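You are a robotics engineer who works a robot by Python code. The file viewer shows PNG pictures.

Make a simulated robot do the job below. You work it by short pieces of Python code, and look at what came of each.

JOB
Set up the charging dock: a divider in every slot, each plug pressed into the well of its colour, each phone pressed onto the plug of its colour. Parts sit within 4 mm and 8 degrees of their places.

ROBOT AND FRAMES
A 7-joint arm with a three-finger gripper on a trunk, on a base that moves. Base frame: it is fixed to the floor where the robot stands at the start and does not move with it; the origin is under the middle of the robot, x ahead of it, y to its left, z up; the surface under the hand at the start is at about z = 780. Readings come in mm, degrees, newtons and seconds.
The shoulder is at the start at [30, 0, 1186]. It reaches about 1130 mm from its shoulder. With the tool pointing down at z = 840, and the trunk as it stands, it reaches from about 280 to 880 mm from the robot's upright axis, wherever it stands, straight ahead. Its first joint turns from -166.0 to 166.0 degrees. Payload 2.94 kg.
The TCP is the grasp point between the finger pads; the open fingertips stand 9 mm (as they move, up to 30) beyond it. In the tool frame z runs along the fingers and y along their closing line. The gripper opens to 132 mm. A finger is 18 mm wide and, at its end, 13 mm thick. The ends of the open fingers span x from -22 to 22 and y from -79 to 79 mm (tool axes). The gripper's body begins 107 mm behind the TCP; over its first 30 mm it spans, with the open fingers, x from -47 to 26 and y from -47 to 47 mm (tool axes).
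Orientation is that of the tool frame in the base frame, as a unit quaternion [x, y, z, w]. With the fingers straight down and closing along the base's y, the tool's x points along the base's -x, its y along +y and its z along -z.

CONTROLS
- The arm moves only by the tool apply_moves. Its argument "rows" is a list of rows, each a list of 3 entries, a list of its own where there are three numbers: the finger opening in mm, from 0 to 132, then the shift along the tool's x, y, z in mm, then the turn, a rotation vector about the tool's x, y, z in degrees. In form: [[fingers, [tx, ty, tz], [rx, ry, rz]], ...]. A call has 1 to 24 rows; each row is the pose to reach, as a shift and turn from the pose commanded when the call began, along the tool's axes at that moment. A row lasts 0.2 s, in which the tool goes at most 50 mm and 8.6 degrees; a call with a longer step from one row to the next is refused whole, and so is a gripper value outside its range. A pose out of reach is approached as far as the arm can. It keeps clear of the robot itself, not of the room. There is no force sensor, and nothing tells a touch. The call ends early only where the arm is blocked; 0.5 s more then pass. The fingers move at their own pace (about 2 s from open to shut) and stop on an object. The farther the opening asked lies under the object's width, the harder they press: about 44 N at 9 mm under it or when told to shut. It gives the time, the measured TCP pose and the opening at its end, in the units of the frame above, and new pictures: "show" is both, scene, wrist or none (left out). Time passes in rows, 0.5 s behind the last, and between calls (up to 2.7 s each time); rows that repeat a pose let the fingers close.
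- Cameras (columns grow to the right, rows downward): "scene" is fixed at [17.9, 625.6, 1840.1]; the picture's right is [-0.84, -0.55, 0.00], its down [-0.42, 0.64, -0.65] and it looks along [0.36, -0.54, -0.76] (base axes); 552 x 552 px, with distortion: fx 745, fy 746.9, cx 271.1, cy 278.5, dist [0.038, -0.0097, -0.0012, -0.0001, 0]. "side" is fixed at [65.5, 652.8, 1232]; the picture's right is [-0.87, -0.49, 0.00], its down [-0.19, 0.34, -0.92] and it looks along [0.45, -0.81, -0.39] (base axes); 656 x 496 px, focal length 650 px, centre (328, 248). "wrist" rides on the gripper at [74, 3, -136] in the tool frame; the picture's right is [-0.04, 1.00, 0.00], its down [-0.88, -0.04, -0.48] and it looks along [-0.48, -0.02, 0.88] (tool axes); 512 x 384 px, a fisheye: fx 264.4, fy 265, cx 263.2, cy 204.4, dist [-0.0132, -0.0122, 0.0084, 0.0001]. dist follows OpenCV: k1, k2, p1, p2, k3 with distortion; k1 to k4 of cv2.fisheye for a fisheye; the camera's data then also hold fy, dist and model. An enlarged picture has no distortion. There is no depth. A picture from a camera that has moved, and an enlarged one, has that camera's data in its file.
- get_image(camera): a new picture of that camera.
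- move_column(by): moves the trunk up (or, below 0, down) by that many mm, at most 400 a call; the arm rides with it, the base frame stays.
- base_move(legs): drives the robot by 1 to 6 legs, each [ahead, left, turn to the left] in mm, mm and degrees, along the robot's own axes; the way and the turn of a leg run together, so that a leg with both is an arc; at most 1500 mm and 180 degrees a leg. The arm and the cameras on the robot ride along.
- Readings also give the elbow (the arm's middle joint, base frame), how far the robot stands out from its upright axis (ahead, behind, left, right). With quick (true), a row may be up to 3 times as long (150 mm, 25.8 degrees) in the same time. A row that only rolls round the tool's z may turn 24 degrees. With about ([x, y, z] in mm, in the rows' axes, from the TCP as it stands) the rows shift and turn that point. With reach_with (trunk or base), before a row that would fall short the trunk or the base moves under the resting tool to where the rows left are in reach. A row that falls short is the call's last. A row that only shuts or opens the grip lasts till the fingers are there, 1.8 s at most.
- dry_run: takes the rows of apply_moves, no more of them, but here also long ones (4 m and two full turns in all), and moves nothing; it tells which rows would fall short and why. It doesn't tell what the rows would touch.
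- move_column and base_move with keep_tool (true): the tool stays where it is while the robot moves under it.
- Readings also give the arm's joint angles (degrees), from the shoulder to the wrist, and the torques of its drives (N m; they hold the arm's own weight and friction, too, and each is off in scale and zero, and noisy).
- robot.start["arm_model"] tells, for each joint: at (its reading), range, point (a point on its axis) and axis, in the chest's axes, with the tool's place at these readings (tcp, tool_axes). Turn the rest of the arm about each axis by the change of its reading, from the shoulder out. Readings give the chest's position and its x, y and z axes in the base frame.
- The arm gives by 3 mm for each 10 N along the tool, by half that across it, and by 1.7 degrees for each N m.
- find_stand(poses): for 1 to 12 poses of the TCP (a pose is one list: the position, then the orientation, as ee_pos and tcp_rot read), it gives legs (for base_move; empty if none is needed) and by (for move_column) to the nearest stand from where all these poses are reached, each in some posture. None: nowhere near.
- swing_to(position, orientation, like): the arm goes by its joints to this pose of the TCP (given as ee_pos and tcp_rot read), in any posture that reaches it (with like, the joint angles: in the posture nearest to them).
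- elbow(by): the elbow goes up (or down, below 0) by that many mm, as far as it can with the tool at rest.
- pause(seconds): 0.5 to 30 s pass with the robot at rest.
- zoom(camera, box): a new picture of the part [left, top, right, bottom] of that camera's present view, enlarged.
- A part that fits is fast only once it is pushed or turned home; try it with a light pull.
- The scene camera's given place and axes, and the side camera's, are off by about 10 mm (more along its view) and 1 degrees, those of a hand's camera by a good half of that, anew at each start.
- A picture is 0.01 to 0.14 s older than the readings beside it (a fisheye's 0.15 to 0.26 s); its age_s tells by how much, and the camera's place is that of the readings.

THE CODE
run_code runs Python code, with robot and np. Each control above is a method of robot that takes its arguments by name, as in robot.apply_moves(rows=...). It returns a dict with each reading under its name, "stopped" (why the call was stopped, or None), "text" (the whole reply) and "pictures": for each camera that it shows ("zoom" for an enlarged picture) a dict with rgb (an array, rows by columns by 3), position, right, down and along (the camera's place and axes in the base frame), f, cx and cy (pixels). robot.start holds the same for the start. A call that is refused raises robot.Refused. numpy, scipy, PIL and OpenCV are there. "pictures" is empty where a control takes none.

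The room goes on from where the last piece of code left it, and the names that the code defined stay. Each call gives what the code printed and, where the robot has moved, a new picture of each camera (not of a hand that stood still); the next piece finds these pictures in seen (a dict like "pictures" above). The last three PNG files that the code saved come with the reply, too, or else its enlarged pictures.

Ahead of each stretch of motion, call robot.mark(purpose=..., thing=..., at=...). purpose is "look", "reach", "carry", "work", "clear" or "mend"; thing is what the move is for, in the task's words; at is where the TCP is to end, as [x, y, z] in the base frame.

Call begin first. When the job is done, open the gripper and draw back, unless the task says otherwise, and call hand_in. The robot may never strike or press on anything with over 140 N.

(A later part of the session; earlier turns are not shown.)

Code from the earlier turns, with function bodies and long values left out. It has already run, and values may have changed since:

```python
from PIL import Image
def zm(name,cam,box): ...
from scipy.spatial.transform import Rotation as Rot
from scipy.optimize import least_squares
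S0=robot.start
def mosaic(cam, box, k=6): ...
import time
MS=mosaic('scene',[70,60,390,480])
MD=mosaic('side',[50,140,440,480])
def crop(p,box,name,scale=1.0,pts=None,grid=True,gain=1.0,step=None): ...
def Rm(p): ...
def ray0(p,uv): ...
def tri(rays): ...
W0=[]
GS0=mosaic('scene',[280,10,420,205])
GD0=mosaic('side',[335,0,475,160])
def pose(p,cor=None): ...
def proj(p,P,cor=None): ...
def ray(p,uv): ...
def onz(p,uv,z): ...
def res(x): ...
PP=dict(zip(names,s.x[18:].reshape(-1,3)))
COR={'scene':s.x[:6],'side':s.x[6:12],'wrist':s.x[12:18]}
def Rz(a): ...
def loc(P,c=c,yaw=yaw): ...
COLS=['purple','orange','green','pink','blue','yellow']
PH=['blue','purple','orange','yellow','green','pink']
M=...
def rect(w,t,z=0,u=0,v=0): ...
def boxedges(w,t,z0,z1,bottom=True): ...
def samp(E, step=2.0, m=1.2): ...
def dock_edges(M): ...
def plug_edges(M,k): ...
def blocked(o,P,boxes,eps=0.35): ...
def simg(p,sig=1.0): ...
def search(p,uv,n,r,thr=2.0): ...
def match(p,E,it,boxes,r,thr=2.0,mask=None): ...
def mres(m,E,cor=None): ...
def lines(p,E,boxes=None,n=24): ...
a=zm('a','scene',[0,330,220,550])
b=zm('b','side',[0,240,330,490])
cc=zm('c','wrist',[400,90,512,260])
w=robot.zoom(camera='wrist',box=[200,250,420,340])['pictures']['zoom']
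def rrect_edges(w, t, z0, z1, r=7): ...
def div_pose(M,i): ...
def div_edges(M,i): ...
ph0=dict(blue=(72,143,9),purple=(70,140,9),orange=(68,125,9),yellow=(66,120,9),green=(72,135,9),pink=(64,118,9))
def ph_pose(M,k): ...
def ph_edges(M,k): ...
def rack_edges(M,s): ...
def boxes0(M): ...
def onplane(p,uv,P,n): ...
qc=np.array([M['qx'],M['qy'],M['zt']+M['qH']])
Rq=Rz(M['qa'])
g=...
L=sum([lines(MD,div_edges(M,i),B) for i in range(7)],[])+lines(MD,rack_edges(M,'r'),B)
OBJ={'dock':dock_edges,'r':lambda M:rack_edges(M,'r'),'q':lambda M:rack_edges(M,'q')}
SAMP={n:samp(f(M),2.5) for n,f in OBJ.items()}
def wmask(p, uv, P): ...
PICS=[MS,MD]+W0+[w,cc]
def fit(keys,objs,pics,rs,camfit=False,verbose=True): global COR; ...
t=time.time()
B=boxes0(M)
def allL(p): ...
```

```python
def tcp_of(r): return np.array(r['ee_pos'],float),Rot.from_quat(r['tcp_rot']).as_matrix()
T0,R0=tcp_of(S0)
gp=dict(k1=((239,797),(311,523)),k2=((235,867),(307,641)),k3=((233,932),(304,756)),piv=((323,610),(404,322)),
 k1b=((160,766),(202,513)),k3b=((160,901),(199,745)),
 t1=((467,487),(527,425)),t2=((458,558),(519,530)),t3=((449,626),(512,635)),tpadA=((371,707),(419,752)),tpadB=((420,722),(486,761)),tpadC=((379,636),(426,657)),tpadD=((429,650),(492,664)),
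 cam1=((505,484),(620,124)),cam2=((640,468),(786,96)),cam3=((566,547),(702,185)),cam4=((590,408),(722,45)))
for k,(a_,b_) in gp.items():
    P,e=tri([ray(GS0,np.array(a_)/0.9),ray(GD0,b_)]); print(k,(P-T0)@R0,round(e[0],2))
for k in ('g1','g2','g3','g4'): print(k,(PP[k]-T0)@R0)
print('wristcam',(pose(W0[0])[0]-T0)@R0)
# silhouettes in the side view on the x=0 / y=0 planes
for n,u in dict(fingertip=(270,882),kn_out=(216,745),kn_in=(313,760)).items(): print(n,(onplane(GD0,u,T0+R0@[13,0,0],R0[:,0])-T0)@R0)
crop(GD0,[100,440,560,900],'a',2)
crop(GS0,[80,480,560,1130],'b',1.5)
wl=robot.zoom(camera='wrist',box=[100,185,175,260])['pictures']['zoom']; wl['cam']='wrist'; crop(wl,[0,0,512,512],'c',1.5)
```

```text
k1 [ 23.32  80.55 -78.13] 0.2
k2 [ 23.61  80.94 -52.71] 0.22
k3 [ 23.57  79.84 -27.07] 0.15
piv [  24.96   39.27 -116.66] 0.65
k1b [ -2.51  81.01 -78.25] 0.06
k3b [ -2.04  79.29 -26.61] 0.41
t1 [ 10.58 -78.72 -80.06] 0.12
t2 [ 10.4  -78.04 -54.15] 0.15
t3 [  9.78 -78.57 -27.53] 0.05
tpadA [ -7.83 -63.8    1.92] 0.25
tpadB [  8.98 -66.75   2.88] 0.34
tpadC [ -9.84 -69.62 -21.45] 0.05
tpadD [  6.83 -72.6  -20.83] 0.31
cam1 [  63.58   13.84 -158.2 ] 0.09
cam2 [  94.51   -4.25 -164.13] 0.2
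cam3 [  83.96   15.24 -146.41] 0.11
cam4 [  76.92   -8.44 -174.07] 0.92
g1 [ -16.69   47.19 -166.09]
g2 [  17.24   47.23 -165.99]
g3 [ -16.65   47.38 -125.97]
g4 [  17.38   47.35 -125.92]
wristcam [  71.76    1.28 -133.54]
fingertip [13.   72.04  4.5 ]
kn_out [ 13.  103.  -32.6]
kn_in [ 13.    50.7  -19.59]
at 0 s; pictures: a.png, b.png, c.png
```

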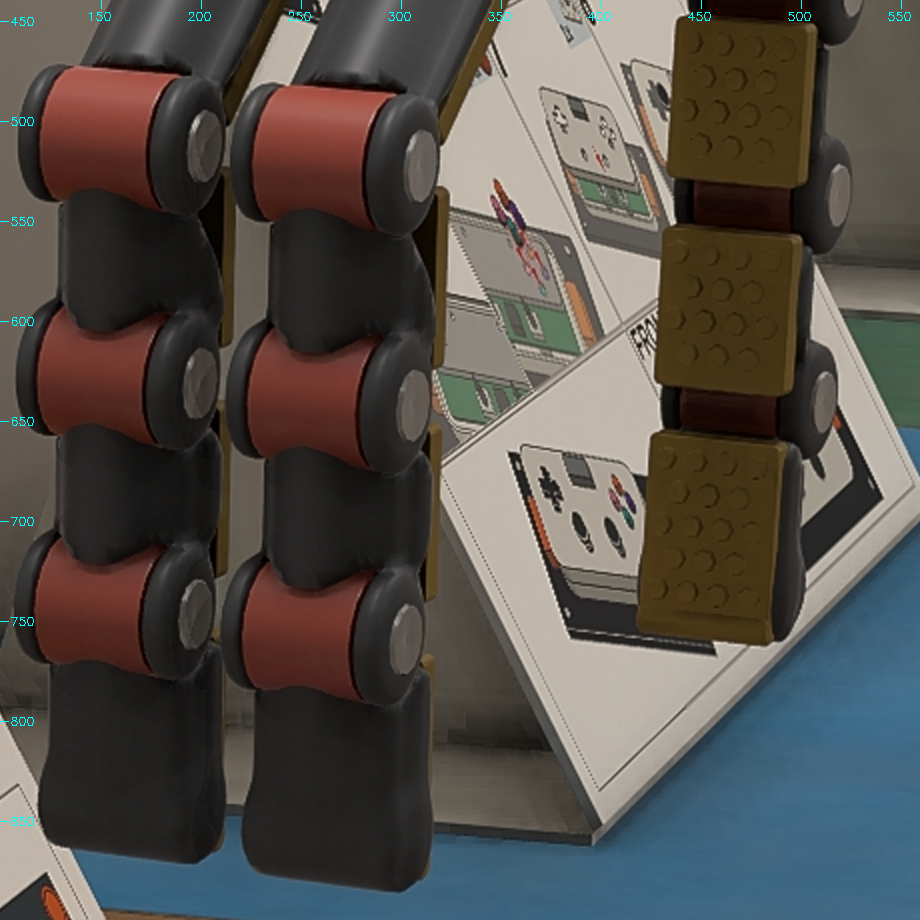

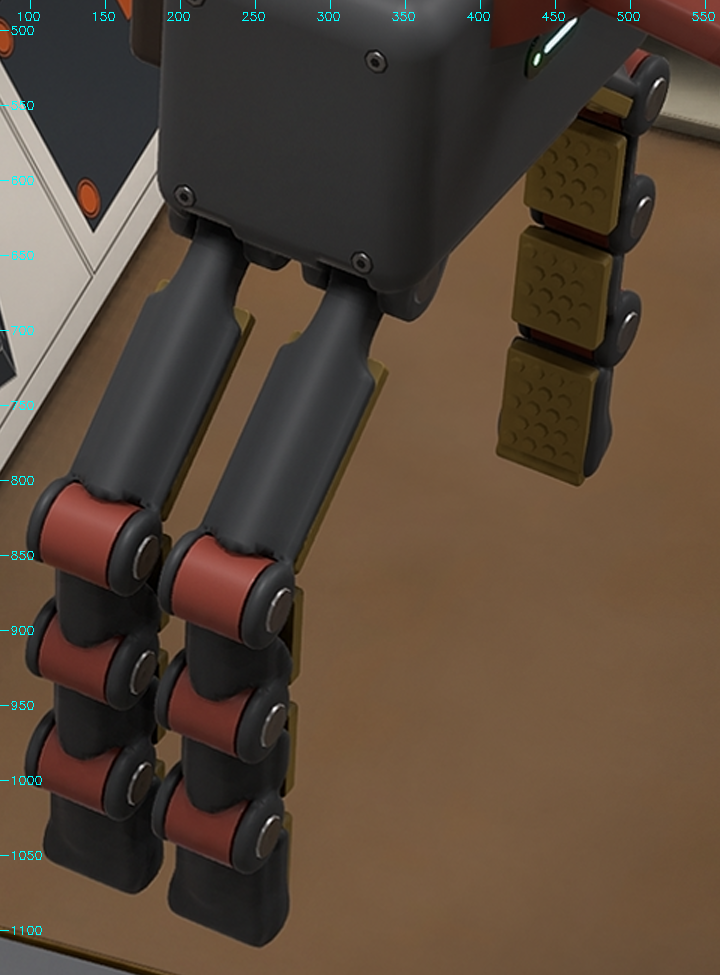

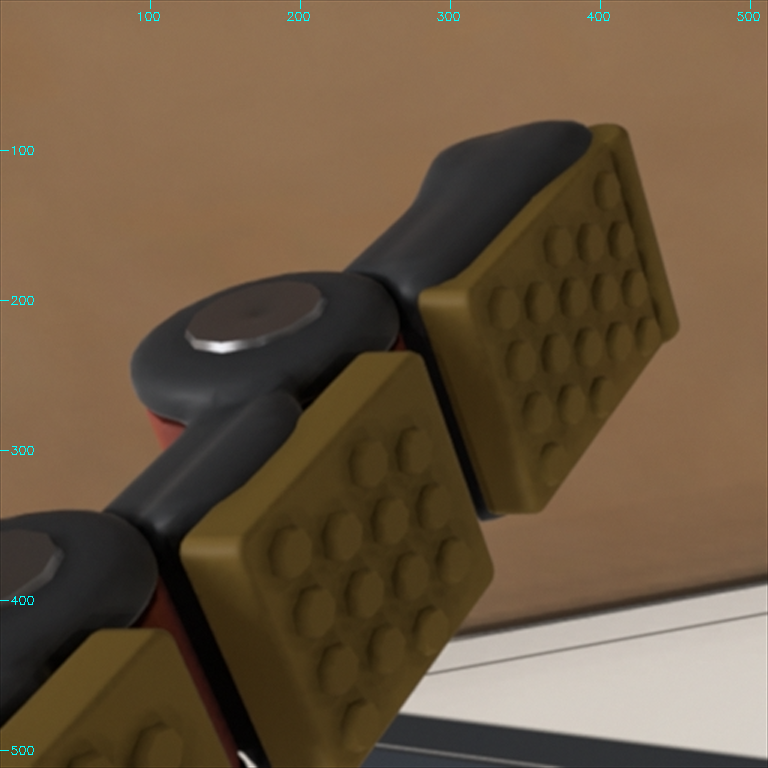

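```python
from scipy.spatial.transform import Slerp
# shift the whole calibration down to the table height
dz=780.0-M['zt']; M['zt']=780.0
for cam,p in (('scene',MS),('side',MD),('wrist',W0[0])): COR[cam]=COR[cam].copy(); COR[cam][:3]+=Rm(p).T@[0,0,dz]
RD=np.diag([-1.,1,-1])
def Rt(psi,tilt_x=0,tilt_y=0): return Rz(psi)@RD@Rot.from_rotvec(np.radians([tilt_x,tilt_y,0])).as_matrix()
LK=dict(L=59.,py=36.,k=13.5)
def tipz(w):
    f=lambda w:np.sqrt(LK['L']**2-(w/2+LK['k']-LK['py'])**2)
    return 9+f(w)-f(132)
def boxpts(x0,x1,y0,y1,z0,z1,s=5):
    g=[np.linspace(a,b,max(2,int(abs(b-a)/s)+2)) for a,b in ((x0,x1),(y0,y1),(z0,z1))]
    G=np.stack(np.meshgrid(*g,indexing='ij'),-1); m=np.ones(G.shape[:3],bool); m[1:-1,1:-1,1:-1]=False
    return G[m]
def cyl(r,z0,z1): return np.array([[r*np.cos(a),r*np.sin(a),z] for a in np.linspace(0,6.28,36) for z in np.linspace(z0,z1,8)])
BODY=dict(body=np.r_[boxpts(-26,26,-47,47,-175,-107),boxpts(-47,-26,-28,28,-162,-112)],cam=np.r_[boxpts(58,102,-15,19,-174,-128),boxpts(26,60,-8,12,-168,-150)],wrist=np.r_[cyl(41,-250,-175),cyl(58,-330,-250)])
def finger_boxes(w):
    z=tipz(w); out=[]
    for s,xs in ((-1,[(-9,9)]),(1,[(-22,-4),(4,22)])):
        for x0,x1 in xs:
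            out.append((x0,x1,s*w/2,s*(w/2+13),z-24,z))
            out.append((x0-2,x1+2,s*w/2,s*(w/2+23),z-93,z-21))
            out.append((x0,x1,s*min(w/2,24),s*max(w/2+23,46),-112,z-90))
    return out
def grip_pts(w): return dict(BODY,fingers=np.concatenate([boxpts(*b,s=4) for b in finger_boxes(w)]))
def dockP(u,v,z=0): return np.array([M['dx'],M['dy'],M['zt']+M['dH']])+Rz(M['da'])@[u,v,z]
def dockL(P): return (np.asarray(P)-dockP(0,0))@Rz(M['da'])
NAMES=['dock','drack','prack']+['pl'+k for k in COLS]+[f'v{i}' for i in range(7)]+['ph'+k for k in PH]
WORLD=dict(zip(NAMES,boxes0(M)))
WORLD['wall']=(dockP(390+50,0,0),Rz(M['da']),[50,1500,1500]); WORLD['table']=(np.array([600,0,730.]),np.eye(3),[500,900,50])
WORLD['poster']=(dockP(290,-500,100),Rz(M['da']),[100,170,140])
def bdist(P,b):
    q=np.abs((P-b[0])@b[1])-np.asarray(b[2]); return np.linalg.norm(np.maximum(q,0),axis=1)+np.minimum(q.max(1),0)
def clearance(poses,skip=(),held=None,n=4):
    best={}
    for P,R,w in poses:
        G=grip_pts(w)
        if held is not None: G=dict(G,held=held)
        for part,pts in G.items():
            X=pts@R.T+P
            for nm,b in WORLD.items():
                if nm in skip: continue
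                d=bdist(X,b).min()
                if d<best.get((part,nm),1e9): best[(part,nm)]=d
    return [(k,round(float(v),1)) for k,v in sorted(best.items(),key=lambda a:a[1])[:n]]
for k in COLS:
    for psi in (M[k+'a'],M[k+'a']+180):
        for tx in ((0,5,-5) if k=='pink' else (0,)):
            R=Rt(psi,tx); P=np.array([M[k+'x'],M[k+'y'],801-6])-R[:,2]*tipz(16)
            print(k,round(psi),tx,clearance([(P,R,28)],skip=('pl'+k,'table'),n=3))
print([ (w_,round(tipz(w_),1)) for w_ in (0,4,9,16,28,45)])
```

```text
purple 61 0 [(('cam', 'phblue'), 4.3), (('cam', 'phpurple'), 14.5), (('wrist', 'wall'), 19.0)]
purple 241 0 [(('cam', 'wall'), -2.9), (('wrist', 'wall'), 18.8), (('body', 'wall'), 24.0)]
orange -66 0 [(('fingers', 'v2'), 14.8), (('fingers', 'drack'), 15.1), (('fingers', 'v3'), 24.1)]
orange 114 0 [(('fingers', 'drack'), 12.1), (('fingers', 'v3'), 12.5), (('fingers', 'v2'), 14.8)]
green -26 0 [(('fingers', 'plyellow'), 30.3), (('fingers', 'drack'), 75.5), (('fingers', 'v6'), 87.6)]
green 154 0 [(('fingers', 'plyellow'), 17.6), (('fingers', 'dock'), 81.9), (('fingers', 'drack'), 87.0)]
pink -75 0 [(('wrist', 'wall'), -10.1), (('body', 'wall'), -1.0), (('fingers', 'wall'), 0.3)]
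pink -75 5 [(('wrist', 'wall'), -40.8), (('body', 'wall'), -18.3), (('fingers', 'wall'), -11.5)]
pink -75 -5 [(('fingers', 'wall'), 8.2), (('body', 'wall'), 10.8), (('wrist', 'wall'), 14.2)]
pink 105 0 [(('wrist', 'wall'), -10.0), (('body', 'wall'), -1.0), (('fingers', 'wall'), 1.3)]
pink 105 5 [(('fingers', 'wall'), 9.2), (('body', 'wall'), 10.8), (('wrist', 'wall'), 14.2)]
pink 105 -5 [(('wrist', 'wall'), -40.8), (('body', 'wall'), -18.3), (('fingers', 'wall'), -10.5)]
blue 88 0 [(('fingers', 'dock'), 6.5), (('fingers', 'prack'), 13.0), (('body', 'phyellow'), 16.8)]
blue 268 0 [(('fingers', 'dock'), 9.2), (('fingers', 'prack'), 10.7), (('body', 'phyellow'), 16.8)]
yellow -2 0 [(('fingers', 'plgreen'), 12.2), (('fingers', 'dock'), 30.1), (('fingers', 'drack'), 56.3)]
yellow 178 0 [(('fingers', 'plgreen'), 21.2), (('fingers', 'dock'), 30.2), (('fingers', 'drack'), 66.3)]
[(0, np.float64(23.7)), (4, np.float64(24.5)), (9, np.float64(25.3)), (16, np.float64(26.3)), (28, np.float64(27.5)), (45, np.float64(28.1))]
at 0 s; pictures: none, as the robot has not moved
```

```python
CMD=dict(P=np.array([445.8,-226.0,1023.5]),R=RD.copy(),w=132.)
LOG=[]
def plan(pts,R1=None,w1=None,blend=40,rs=(0,1),ws=(0,0.01),vmax=230,acc=450,vend=None,slow=0,start=None,Rkeys=None):
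    st=start or CMD
    W=[np.array(st['P'],float)]+[np.array(p,float) for p in pts]
    R1=st['R'] if R1 is None else R1; w1=st['w'] if w1 is None else w1
    bl=blend if hasattr(blend,'__len__') else [blend]*len(W)
    D=[W[0]]
    for i in range(1,len(W)-1):
        a,b,c_=W[i-1],W[i],W[i+1]; la,lc=np.linalg.norm(a-b),np.linalg.norm(c_-b)
        ra=min(bl[i-1],la*(0.5 if i>1 else 0.95)); rc=min(bl[i-1],lc*(0.5 if i<len(W)-2 else 0.95))
        p0=b+(a-b)/la*ra; p2=b+(c_-b)/lc*rc
        D+=[(1-t)**2*p0+2*t*(1-t)*b+t*t*p2 for t in np.linspace(0,1,30)]
    D.append(W[-1]); D=np.array(D)
    s=np.r_[0,np.cumsum(np.linalg.norm(np.diff(D,axis=0),axis=1)+1e-9)]; L=s[-1]
    f=np.linspace(0,1,1001); X=np.stack([np.interp(f*L,s,D[:,k]) for k in range(3)],1)
    def frac(span): 
        a,b=span; a=a/L if a>1 else a; b=1+b/L if b<0 else b/L if b>1 else b
        return np.clip((f-a)/(b-a),0,1)
    rv=Rot.from_matrix(st['R'].T@R1).as_rotvec(); ang=np.degrees(np.linalg.norm(rv)); g=frac(rs)
    ds=L/1000; sm=(f[1:]+f[:-1])/2*L
    v=np.minimum(vmax,np.sqrt(2*acc*np.minimum(sm,L-sm))+5)
    if vend: v=np.minimum(v,np.sqrt(vend**2+2*acc*np.maximum(0,L-sm-slow)))
    dt=np.maximum(ds/v,np.diff(g)*ang/41.); T=np.r_[0,np.cumsum(dt)]
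    n=max(1,int(np.ceil(T[-1]/0.2))); fi=np.interp(np.arange(1,n+1)/n*T[-1],T,f); gw=frac(ws)
    return [(np.array([np.interp(x,f,X[:,k]) for k in range(3)]),st['R']@Rot.from_rotvec(rv*np.interp(x,f,g)).as_matrix(),st['w']+(w1-st['w'])*np.interp(x,f,gw)) for x in fi]
def torows(poses):
    return [[float(round(w_,2)),[float(x) for x in (P-CMD['P'])@CMD['R']],[float(x) for x in np.degrees(Rot.from_matrix(CMD['R'].T@R).as_rotvec())]] for P,R,w_ in poses]
def last(poses): return dict(P=poses[-1][0],R=poses[-1][1],w=poses[-1][2])
def run(poses,show=None):
    global RR
    for i in range(0,len(poses),24):
        ch=poses[i:i+24]
        RR=robot.apply_moves(rows=torows(ch),**({'show':show} if show else {}))
        CMD.update(last(ch)); T,R=tcp_of(RR); LOG.append((dict(CMD),{k:v for k,v in RR.items() if k!='pictures'}))
        print(f"t={RR['time']} n={len(ch)} pos",T,'err',T-CMD['P'],'rot err',np.degrees(Rot.from_matrix(R@CMD['R'].T).as_rotvec()),'w',RR['width'],'stopped',RR['stopped'])
        if RR['stopped']: print(RR['text']); raise RuntimeError('stopped')
    return RR
def dry(poses): print(robot.dry_run(rows=torows(poses[:24]))['text'])
def mark(purpose,thing,at): robot.mark(purpose=purpose,thing=thing,at=[float(round(x,1)) for x in at])
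k='blue'; R=Rt(M[k+'a']); G=np.array([M[k+'x'],M[k+'y'],801-6+tipz(16)])
H=G+[0,0,40]
ps=plan([[500,-170,930],H],R,30,blend=60,rs=(0,-15))
print(len(ps),clearance(ps)); dry(ps)
```

```text
13 [(('fingers', 'phyellow'), 18.9), (('fingers', 'phorange'), 28.8), (('fingers', 'dock'), 31.2), (('fingers', 'prack'), 32.3)]
every row is in reach
at 0 s; pictures: scene, wrist, side
```

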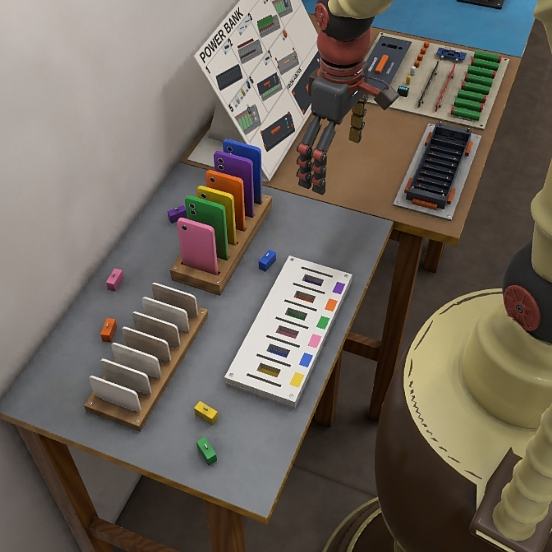

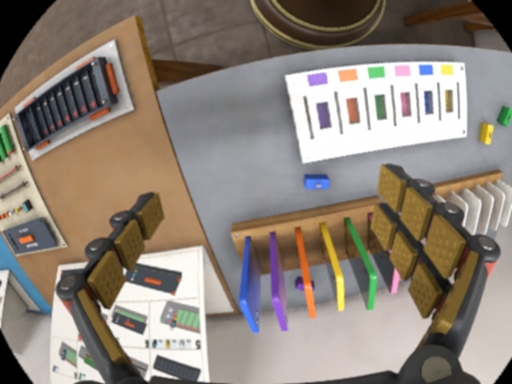

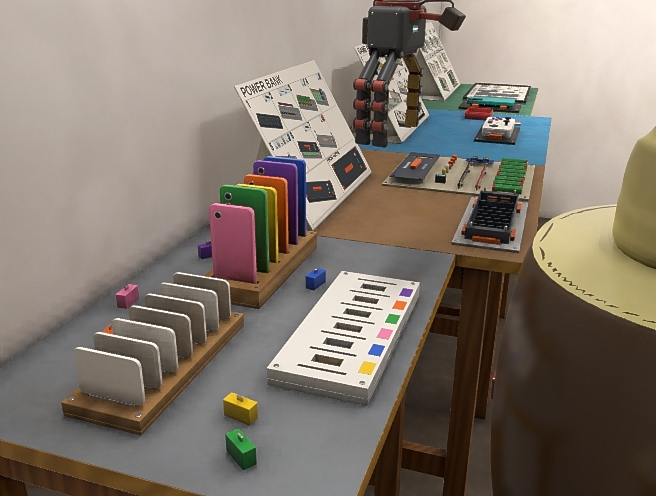

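```python
def lagged(ps,w0=None):
    w=CMD['w'] if w0 is None else w0; out=[]; aims=[w,w]+[p[2] for p in ps]
    for i,(P,R,_) in enumerate(ps):
        w=w+np.clip(aims[i]-w,-12,12); out.append((P,R,w))
    return out
H=G+[0,0,25]
ps=plan([[505,-168,925],H],R,30,blend=60,rs=(0,-15),vend=80,slow=20)
print(len(ps),clearance(lagged(ps)))
mark('reach','blue plug',G)
r=run(ps); print(r['text'])
```

```text
13 [(('fingers', 'dock'), 16.7), (('fingers', 'phyellow'), 18.9), (('fingers', 'plblue'), 19.5), (('fingers', 'prack'), 23.0)]
t=3.8 n=13 pos [ 533.4 -150.4  849.5] err [-0.86  2.5   3.17] rot err [ 0.16 -0.    0.01] w 29.3 stopped None
time: 3.8
ee_pos: [533.4, -150.4, 849.5]
tcp_rot: [-0.697, 0.717, 0.001, 0.001]
width: 29.3
joint angles: [16.8, 24.0, 34.0, 96.3, 0.6, 25.5, -105.8]
joint torques: [-0.25, -26.98, -21.61, -6.32, -0.01, 0.07, -0.01]
elbow: [317.9, -85.5, 1474.9]
joints allow a turn about the tool's z of: [270.0, -60.0]
trunk travel left (down, up): [-250.0, 290.0]
robot x, y, heading: [-1.2, -0.2, 0.2]
stands out: [594.0, 270.0, 273.0, 270.0]
chest position: [7.1, -1.5, 1185.1]
chest axes: [[1.0, 0.0, -0.0047], [0.0, 1.0, 0.0003], [0.0047, -0.0003, 1.0]]
at 4 s; pictures: scene, wrist, side
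```

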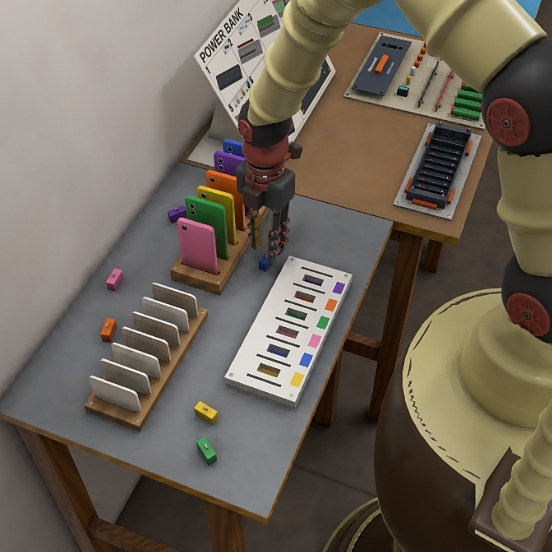

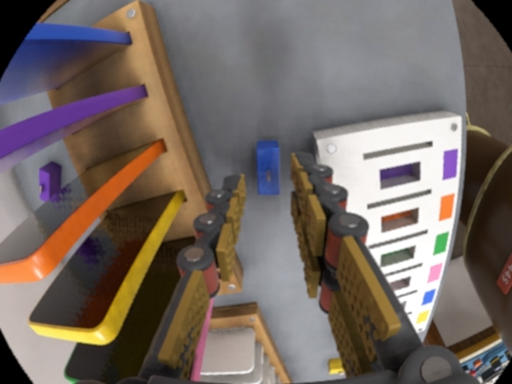

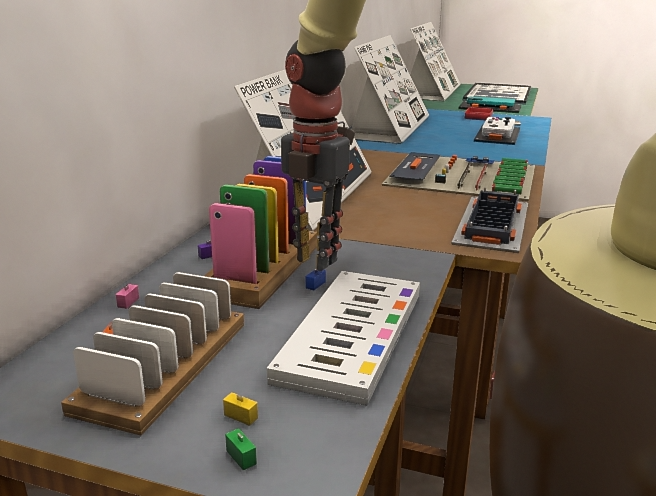

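```python
def Zm(cam,box):
    z=robot.zoom(camera=cam,box=[float(b) for b in box])['pictures']['zoom']; z['cam']=cam; return z
BASE={c_:dict(S0['pictures'][c_],cam=c_) for c_ in ('scene','side')}
def Zat(cam,P,k=6):
    p=BASE[cam]; H_,W_=p['rgb'].shape[:2]; u=proj(p,P); tw,th=W_/k,H_/k
    x0=np.clip(u[0]-tw/2,0,W_-tw); y0=np.clip(u[1]-th/2,0,H_-th)
    return Zm(cam,[x0,y0,x0+tw,y0+th])
T1,R1=tcp_of(r)
W1=[Zm('wrist',b) for b in ([215,120,330,235],[300,100,400,200],[370,100,470,200],[340,190,450,320],[90,0,220,130],[120,110,240,230],[20,130,140,250],[190,270,350,384],[20,230,170,380])]
print(W1[0]['position'],(W1[0]['position']-T1)@R1,(W1[0]['position']-CMD['P'])@CMD['R'],(W0[0]['position']-T0)@R0)
print(R1.T@Rm(W1[0]),'\n',R0.T@Rm(W0[0]))
A1=[Zat(c_,T1+[0,0,-15]) for c_ in ('scene','side')]; B1=[Zat(c_,T1+[0,0,135]) for c_ in ('scene','side')]
B=boxes0(M)
def tile(ims,name,cols=2):
    h=max(i.shape[0] for i in ims); w_=max(i.shape[1] for i in ims); rows=(len(ims)+cols-1)//cols
    o=np.zeros((h*rows,w_*cols,3),np.uint8)
    for n,i in enumerate(ims): o[n//cols*h:n//cols*h+i.shape[0],n%cols*w_:n%cols*w_+i.shape[1]]=i
    Image.fromarray(o).save(name+'.png')
def full(p,pts=None,scale=1,gain=1.0): return crop(p,[0,0,p['rgb'].shape[1],p['rgb'].shape[0]],None,scale,pts=pts,gain=gain)
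tile([full(p,allL(p)) for p in (W1[0],W1[2],W1[4],W1[5])],'a')
def fingerL(p,T,R,w):
    E=[]
    for x0,x1,y0,y1,z0,z1 in finger_boxes(w)[::3]:
        E+=[(T+R@[x0,y0,z1],T+R@[x1,y0,z1]),(T+R@[x0,y0,z1],T+R@[x0,y0,z0]),(T+R@[x1,y0,z1],T+R@[x1,y0,z0])]
    return lines(p,E,n=2)
GSC=np.array([[-17,47.3,-161.5],[17,47.3,-161.5],[-17,47.3,-121.5],[17,47.3,-121.5]])
tile([full(p,fingerL(p,T1,R1,29.3),gain=1.4) for p in A1]+[full(p,list(proj(p,GSC@R1.T+T1)),gain=1.4) for p in B1],'b')
```

```text
[ 527.8 -222.6  984. ] [  71.95    3.56 -134.7 ] [  69.86    4.47 -137.67] [  73.97    5.8  -137.05]
[[-0.04 -0.88 -0.47]
 [ 1.   -0.04 -0.02]
 [ 0.   -0.48  0.88]] 
 [[-0.04 -0.88 -0.48]
 [ 1.   -0.04 -0.02]
 [-0.   -0.48  0.88]]
at 4 s; pictures: a.png, b.png
```

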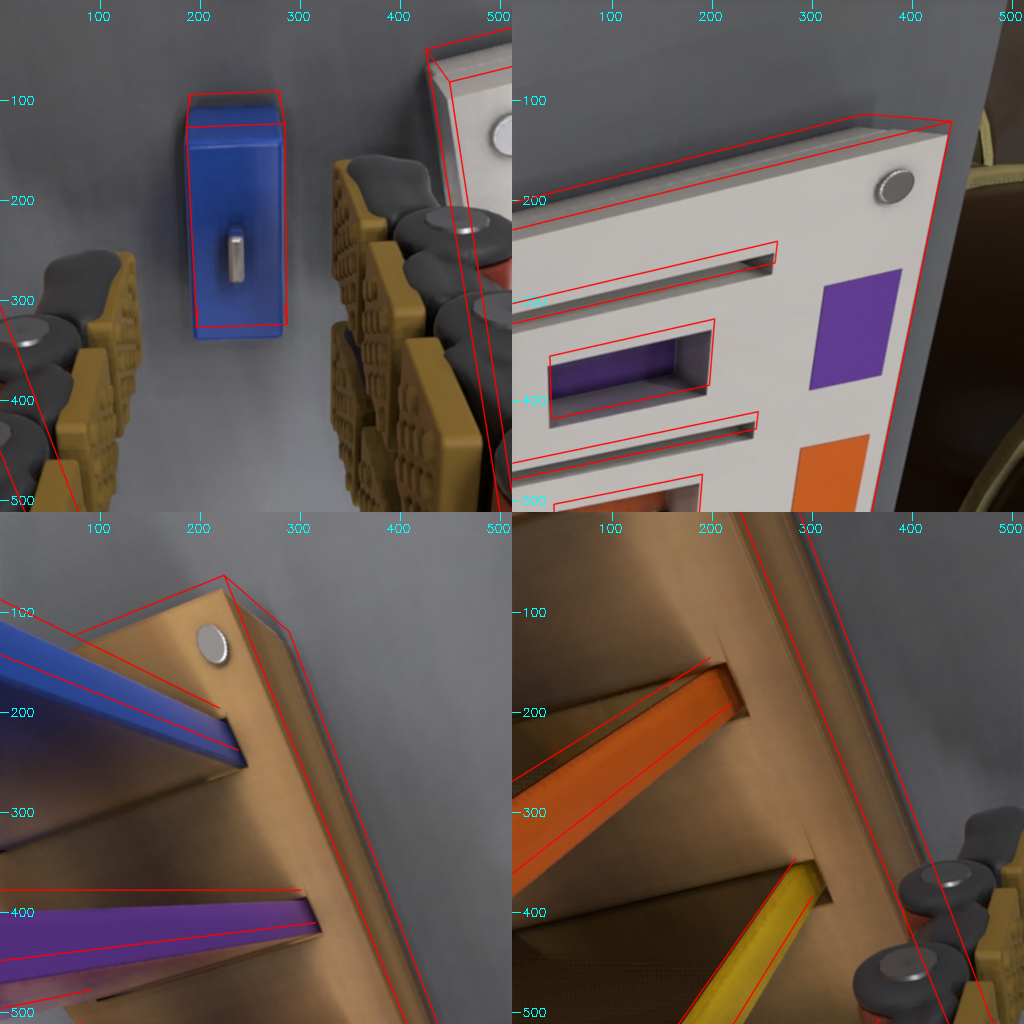

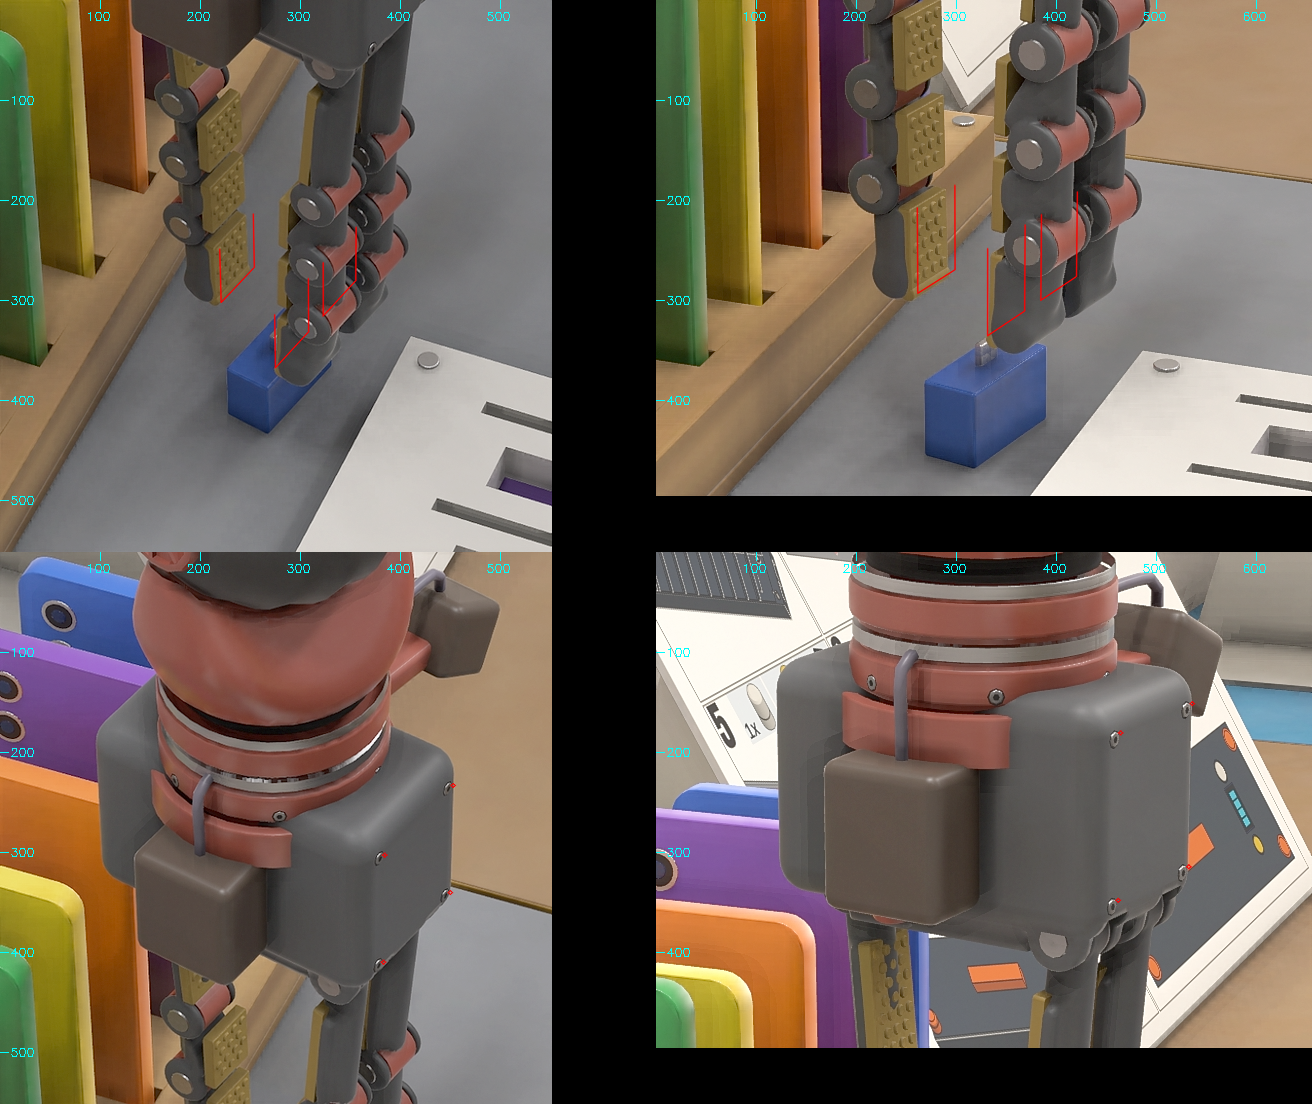

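```python
def hand_boxes(T,R,w,inf=3):
    out=[]
    for x0,x1,y0,y1,z0,z1 in finger_boxes(w)+[(-26,26,-47,47,-175,-107)]:
        out.append((T+R@[(x0+x1)/2,(y0+y1)/2,(z0+z1)/2],R,[abs(x1-x0)/2+inf,abs(y1-y0)/2+inf,abs(z1-z0)/2+inf]))
    return out
def fit_wrist(pics,objs,occ,rs=(18,10,5,3),x0=None):
    x=np.zeros(6) if x0 is None else np.array(x0,float); EE={n:OBJ[n](M) for n in objs}
    for r_ in rs:
        for p in pics: p['dp']=x.copy()
        ms=[(n,m) for n in objs for m in (match(p,EE[n],SAMP[n],occ,r_,thr=3) for p in pics) if m]
        def f(x):
            for p in pics: p['dp']=x
            return np.concatenate([mres(m,EE[n])*(2.0 if n=='dock' else 1) for n,m in ms]+[x*[.05,.05,.05,.3,.3,.3]])
        s=least_squares(f,x,loss='cauchy',f_scale=max(0.7,r_/6),max_nfev=20); x=s.x
    for p in pics: p['dp']=x.copy()
    sd=np.sqrt(np.diag(np.linalg.inv(s.jac.T@s.jac)))
    return x,len(s.fun),np.median(np.abs(s.fun)),sd
SAMP={n:samp(f(M),1.5) for n,f in OBJ.items()}
occ=boxes0(M)+hand_boxes(T1,R1,29.3)
print(fit_wrist(W1,list(OBJ),occ,x0=[0,-2,2,0,0,0]))
o,Rc=pose(W1[0]); print(o)
crop(B1[0],[360,220,480,440],'a',4,gain=1.4); crop(B1[1],[440,140,560,380],'b',4,gain=1.4)
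tile([full(p,allL(p)) for p in (W1[0],W1[2],W1[4],W1[5])],'c')
```

```text
(array([-0.43, -2.74, -0.81,  0.1 ,  0.02, -0.02]), 2543, np.float64(0.587979995253054), array([0.04, 0.04, 0.03, 0.01, 0.01, 0.  ]))
[ 531.97 -223.23  975.17]
at 4 s; pictures: a.png, b.png, c.png
```

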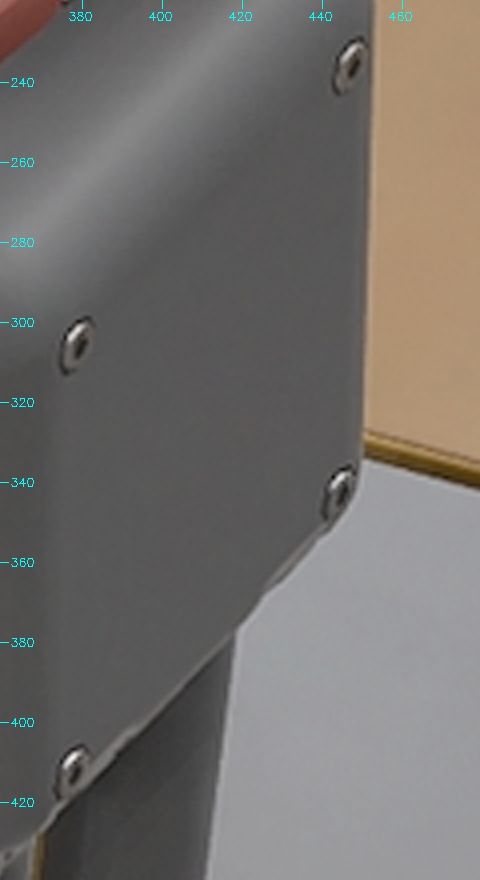

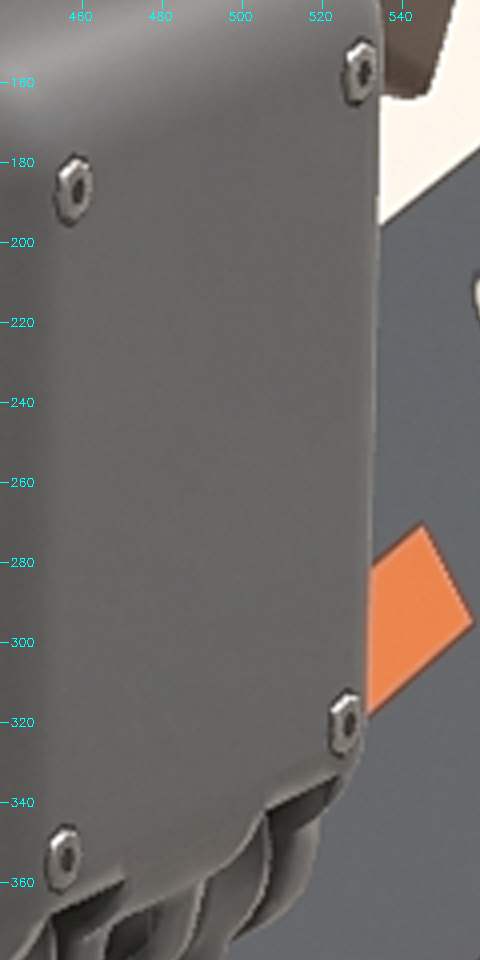

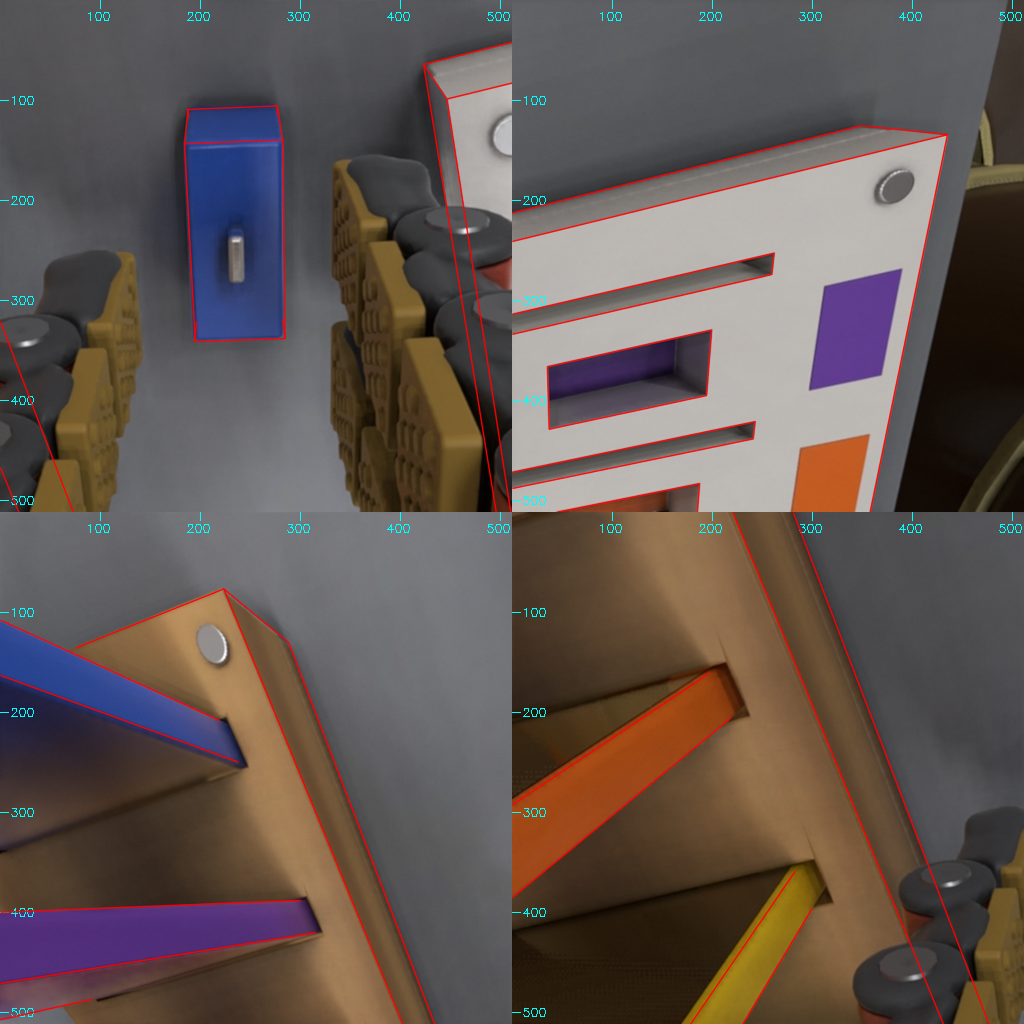

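```python
WS0=W0+[w,cc]
for p in WS0: p['dp']=np.zeros(6)
# hand points: tool-frame unknowns seen at the two stops
HP=[ # stop, name, picture, uv
 (0,'s1',GS0,(210,475.5)),(0,'s1',GD0,(223,81)),(0,'s2',GS0,(330,520)),(0,'s2',GD0,(365,87)),(0,'s3',GS0,(203.3,611)),(0,'s3',GD0,(217.5,271)),(0,'s4',GS0,(321,655.5)),(0,'s4',GD0,(357,279)),
 (1,'s1',B1[0],(379.4,305.9)),(1,'s2',B1[0],(447.5,236.2)),(1,'s3',B1[0],(378.5,412.6)),(1,'s4',B1[0],(445,342.3)),
 (1,'s1',B1[1],(459,187.1)),(1,'s2',B1[1],(530.5,157.6)),(1,'s3',B1[1],(456.1,354.4)),(1,'s4',B1[1],(526.8,320.4))]
for n,(a_,b_) in dict(f1=((239,797),(311,523)),f2=((235,867),(307,641)),f3=((233,932),(304,756)),t1=((467,487),(527,425)),t2=((458,558),(519,530)),t3=((449,626),(512,635))).items():
    HP+=[(0,n,GS0,(np.array(a_)+.5)/.9-.5),(0,n,GD0,b_)]
HP+=[(1,'t1',A1[0],(171,101)),(1,'t2',A1[0],(175,168)),(1,'t3',A1[0],(179,231)),(1,'f1',A1[0],(308,207)),(1,'f2',A1[0],(306,268)),(1,'f3',A1[0],(305,327)),
     (1,'t2',A1[1],(210,88)),(1,'t3',A1[1],(213,188)),(1,'f1',A1[1],(373,53)),(1,'f2',A1[1],(372,152)),(1,'f3',A1[1],(371,249))]
HG=dict(sx=17.,sy=47.3,sz=-121.5,sh=40.,tx=10.4,ky0=79.3,ky1=28.3,kz0=-22.5,kz1=-3.,kd=26.)
def hpt(H,st,n):
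    if n[0]=='s':
        i=int(n[1])-1; return np.array([H['sx']*(-1,1)[i%2],H['sy'],H['sz']-(H['sh'] if i<2 else 0)])
    sg=(1,-1)[st]; return np.array([sg*(H['tx']+(13 if n[0]=='f' else 0)),H[f'ky{st}']*(1 if n[0]=='f' else -1),H[f'kz{st}']-(3-int(n[1]))*H['kd']])
keys=['dx','dy','da','dW','dL','dH','sW','sT','wW','wT','pitch','rx','ry','ra','rW','rL','rH','qx','qy','qa','qW','qL','qH','pL','pT','pH','vW','vT','vH']+[k+a for k in COLS for a in 'xya']+[k+a for k in PH for a in 'WHTuvt']+[f'v{i}{a}' for i in range(7) for a in 'uvt']
hk=[k for k in HG if k!='kz0']
STOPS=[(T0,R0,WS0),(T1,R1,W1)]
tp=np.zeros((2,6))
def tpose(st,d): return STOPS[st][0]+d[:3],Rot.from_rotvec(np.radians(d[3:])).as_matrix()@STOPS[st][1]
def se(T,R,p):
    o,Rc=pose(p); return np.r_[(o-T)@R,np.degrees(Rot.from_matrix(R.T@Rc).as_rotvec())]
for it,r_ in enumerate((4,3,3)):
    B=boxes0(M); ms={}
    for n,f in OBJ.items():
        E=f(M); ms[n]=[m for m in [match(p,E,SAMP[n],B,r_,mask=wmask) for p in [MS,MD]+WS0]+[match(p,E,SAMP[n],B+hand_boxes(T1,R1,29.3),r_) for p in W1] if m]
    x0=np.r_[[M[k] for k in keys],COR['scene'],COR['side'],WS0[0]['dp'],W1[0]['dp'],tp.ravel(),[HG[k] for k in hk]]; nk=len(keys)
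    def f(x):
        MM=dict(M); MM.update(zip(keys,x)); y=x[nk:]; cor=dict(COR,scene=y[:6],side=y[6:12]); H=dict(HG); H.update(zip(hk,y[36:]))
        for p in WS0: p['dp']=y[12:18]
        for p in W1: p['dp']=y[18:24]
        R=[]
        for n in OBJ:
            E=OBJ[n](MM); e=np.concatenate([mres(m,E,cor) for m in ms[n]]); sc_=0.5
            R.append(np.sign(e)*sc_*np.sqrt(np.log1p((e/sc_)**2))*(1.0 if n=='dock' else 0.4))
        TP=[tpose(i,y[24+6*i:30+6*i]) for i in (0,1)]
        R+=[(proj(p,TP[st][0]+TP[st][1]@hpt(H,st,n),cor)-uv)*(2 if n[0]=='s' else 1) for st,n,p,uv in HP]
        R.append((se(*TP[0],WS0[0])-se(*TP[1],W1[0]))*[10,10,10,30,30,30])
        R.append(y[24:36]*np.array([1,1,0.3,6,6,6]*2)*0.5)
        R.append((x[:nk]-x0[:nk])*0.3); R.append([(MM['pitch']-42)*200])
        return np.concatenate(R)
    s=least_squares(f,x0,max_nfev=10,x_scale='jac'); x=s.x; f(x); y=x[nk:]
    M.update(zip(keys,x[:nk])); COR.update(scene=y[:6].copy(),side=y[6:12].copy()); tp=y[24:36].reshape(2,6).copy(); HG.update(zip(hk,y[36:]))
    print(s.cost,len(s.fun))
print(COR,'\n',tp,'\n',{k:round(v,2) for k,v in HG.items()})
print(se(*tpose(0,tp[0]),WS0[0]),se(*tpose(1,tp[1]),W1[0]))
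print({k:round(float(v),2) for k,v in M.items()})
print([np.round(proj(p,tpose(st,tp[st])[0]+tpose(st,tp[st])[1]@hpt(HG,st,n))-uv,1).tolist() for st,n,p,uv in HP])
print('true hand',tpose(0,tp[0])[0],tpose(1,tp[1])[0],'cmd',CMD['P'])
```

```text
487.1108213079799 22557
462.9165994969875 22491
462.71863530987156 22491
{'scene': array([-2.9 ,  4.57, -0.87, -0.02,  0.3 ,  0.94]), 'side': array([-1.55, -3.41,  7.46, -0.12,  0.2 , -0.33]), 'wrist': array([-4.43, -1.71,  8.21, -0.11, -0.29, -0.28])} 
 [[-0.46  0.86  0.09 -0.17 -0.15  0.03]
 [ 0.35 -0.44 -1.74  0.07 -0.34  0.07]] 
 {'sx': np.float64(16.98), 'sy': np.float64(45.63), 'sz': np.float64(-121.25), 'sh': np.float64(40.11), 'tx': np.float64(10.61), 'ky0': np.float64(79.8), 'ky1': np.float64(27.94), 'kz0': -22.5, 'kz1': np.float64(-1.08), 'kd': np.float64(26.01)}
[  72.12    0.15 -128.04  -21.9   -23.08   90.47] [  72.08    0.02 -127.74  -21.83  -23.1    90.48]
{'zt': 780.0, 'dx': 413.11, 'dy': -44.12, 'da': 10.1, 'dW': 124.13, 'dL': 290.05, 'dH': 22.99, 'pitch': 42.0, 'sW': 60.89, 'sT': 4.85, 'wW': 36.88, 'wT': 16.85, 'pL': 35.47, 'pT': 15.78, 'pH': 20.57, 'bluex': 533.63, 'bluey': -153.16, 'bluea': 88.13, 'yellowx': 439.74, 'yellowy': 174.56, 'yellowa': -1.76, 'greenx': 400.66, 'greeny': 227.94, 'greena': -25.69, 'pinkx': 745.86, 'pinky': 37.0, 'pinka': -75.41, 'orangex': 679.69, 'orangey': 131.37, 'orangea': -66.31, 'purplex': 751.93, 'purpley': -161.87, 'purplea': 61.59, 'rx': 583.49, 'ry': 138.73, 'ra': 10.13, 'rW': 100.29, 'rL': 249.96, 'rH': 18.22, 'vW': 83.7, 'vT': 3.79, 'vH': 59.06, 'vp': 34.0, 'qx': 636.09, 'qy': -156.5, 'qa': 10.11, 'qW': 100.1, 'qL': 249.87, 'qH': 28.97, 'qp': 40.0, 'v0u': 0.14, 'v0v': -0.18, 'v0t': -0.08, 'v1u': 0.12, 'v1v': -0.05, 'v1t': 0.06, 'v2u': 0.19, 'v2v': -0.21, 'v2t': -0.12, 'v3u':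 0.21, 'v3v': -0.16, 'v3t': -0.07, 'v4u': 0.13, 'v4v': 0.13, 'v4t': 0.25, 'v5u': 0.15, 'v5v': 0.11, 'v5t': 0.2, 'v6u': 0.17, 'v6v': 0.1, 'v6t': 0.17, 'blueW': 74.84, 'blueH': 136.07, 'blueT': 8.2, 'blueu': 0.1, 'bluev': -0.24, 'bluet': -0.04, 'purpleW': 74.76, 'purpleH': 139.06, 'purpleT': 8.46, 'purpleu': 0.07, 'purplev': -0.28, 'purplet': -0.02, 'orangeW': 71.75, 'orangeH': 125.99, 'orangeT': 8.38, 'orangeu': 0.14, 'orangev': -0.33, 'oranget': 0.0, 'yellowW': 68.15, 'yellowH': 121.97, 'yellowT': 8.55, 'yellowu': -0.58, 'yellowv': -0.36, 'yellowt': 0.04, 'greenW': 73.76, 'greenH': 132.03, 'greenT': 8.27, 'greenu': 0.18, 'greenv': -0.31, 'greent': 0.01, 'pinkW': 67.81, 'pinkH': 115.98, 'pinkT': 8.29, 'pinku': 0.23, 'pinkv': -0.28, 'pinkt': 0.03}
[[-0.9, 1.1], [0.2, -0.5], [0.3, 0.8], [0.3, -1.2], [-0.1, -0.5], [-0.0, -0.5], [0.0, -0.5], [-0.2, 0.0], [0.7, -0.3], [0.5, -0.4], [-0.3, -0.3], [-0.4, 0.3], [0.2, 0.4], [-0.2, 0.5], [-0.1, 0.5], [-0.9, 0.8], [1.5, -0.2], [0.8, -4.0], [1.2, 0.1], [-0.1, -1.6], [-1.2, 3.3], [-1.9, 1.1], [-2.1, 1.0], [-1.1, 1.5], [-0.5, -0.1], [0.5, 1.6], [1.4, -0.3], [1.3, -0.5], [3.1, 3.3], [0.9, -2.2], [-1.3, -5.4], [-2.1, -0.3], [-0.2, 0.0], [0.7, 0.5], [0.1, 3.8], [-2.3, -1.6], [0.2, -0.4], [0.0, 0.1], [-0.1, 0.5]]
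true hand [ 445.34 -225.14 1023.59] [ 533.75 -150.84  847.76] cmd [ 534.26 -152.9   846.33]
at 4 s; pictures: none, as the robot has not moved
```

```python
TT,TR=tpose(1,tp[1]); HE=se(TT,TR,W1[0]); HE=(HE+se(*tpose(0,tp[0]),WS0[0]))/2
def hand_from_cam(p):
    o,Rc=pose(p); R=Rc@Rot.from_rotvec(np.radians(HE[3:])).as_matrix().T; return o-R@HE[:3],R
def boxL(p,T,R,b):
    x0,x1,y0,y1,z0,z1=b
    E=np.array(boxedges(x1-x0,y1-y0,z0,z1))+[(x0+x1)/2,(y0+y1)/2,0]
    return lines(p,E@R.T+T,n=2)
def padL(p,T,R,w,z):
    return boxL(p,T,R,(-9,9,-w/2,-w/2,z-24,z))+boxL(p,T,R,(4,22,w/2,w/2,z-24,z))+boxL(p,T,R,(-22,-4,w/2,w/2,z-24,z))
tile([crop(A1[0],[160,200,400,420],None,2.5,pts=padL(A1[0],TT,TR,29.3,30),gain=1.4),crop(A1[1],[200,170,470,390],None,2.5,pts=padL(A1[1],TT,TR,29.3,30),gain=1.4),crop(W1[0],[60,130,420,400],None,1.8,pts=padL(W1[0],TT,TR,29.3,30),gain=1.4),crop(W1[2],[20,300,260,480],None,2.5)],'a')
# well depth: floor edge in the scene mosaic and hand camera
for d in (14,15,16,17):
    pass
L_=sum([lines(MS,np.array(rect(M['wW'],M['wT'],-d,0,2.5*42))@Rz(M['da']).T+dockP(0,0))[:2] for d in (13,15,17)],[])
L2=sum([lines(W1[2],np.array(rect(M['wW'],M['wT'],-d,0,-2.5*42))@Rz(M['da']).T+dockP(0,0)) for d in (15,)],[])
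tile([crop(MS,[1100,1800,1290,1920],None,4,pts=L_,gain=1.3),crop(W1[2],[20,310,230,440],None,3.6,pts=L2)],'b',1)
```

```text
at 4 s; pictures: a.png, b.png
```

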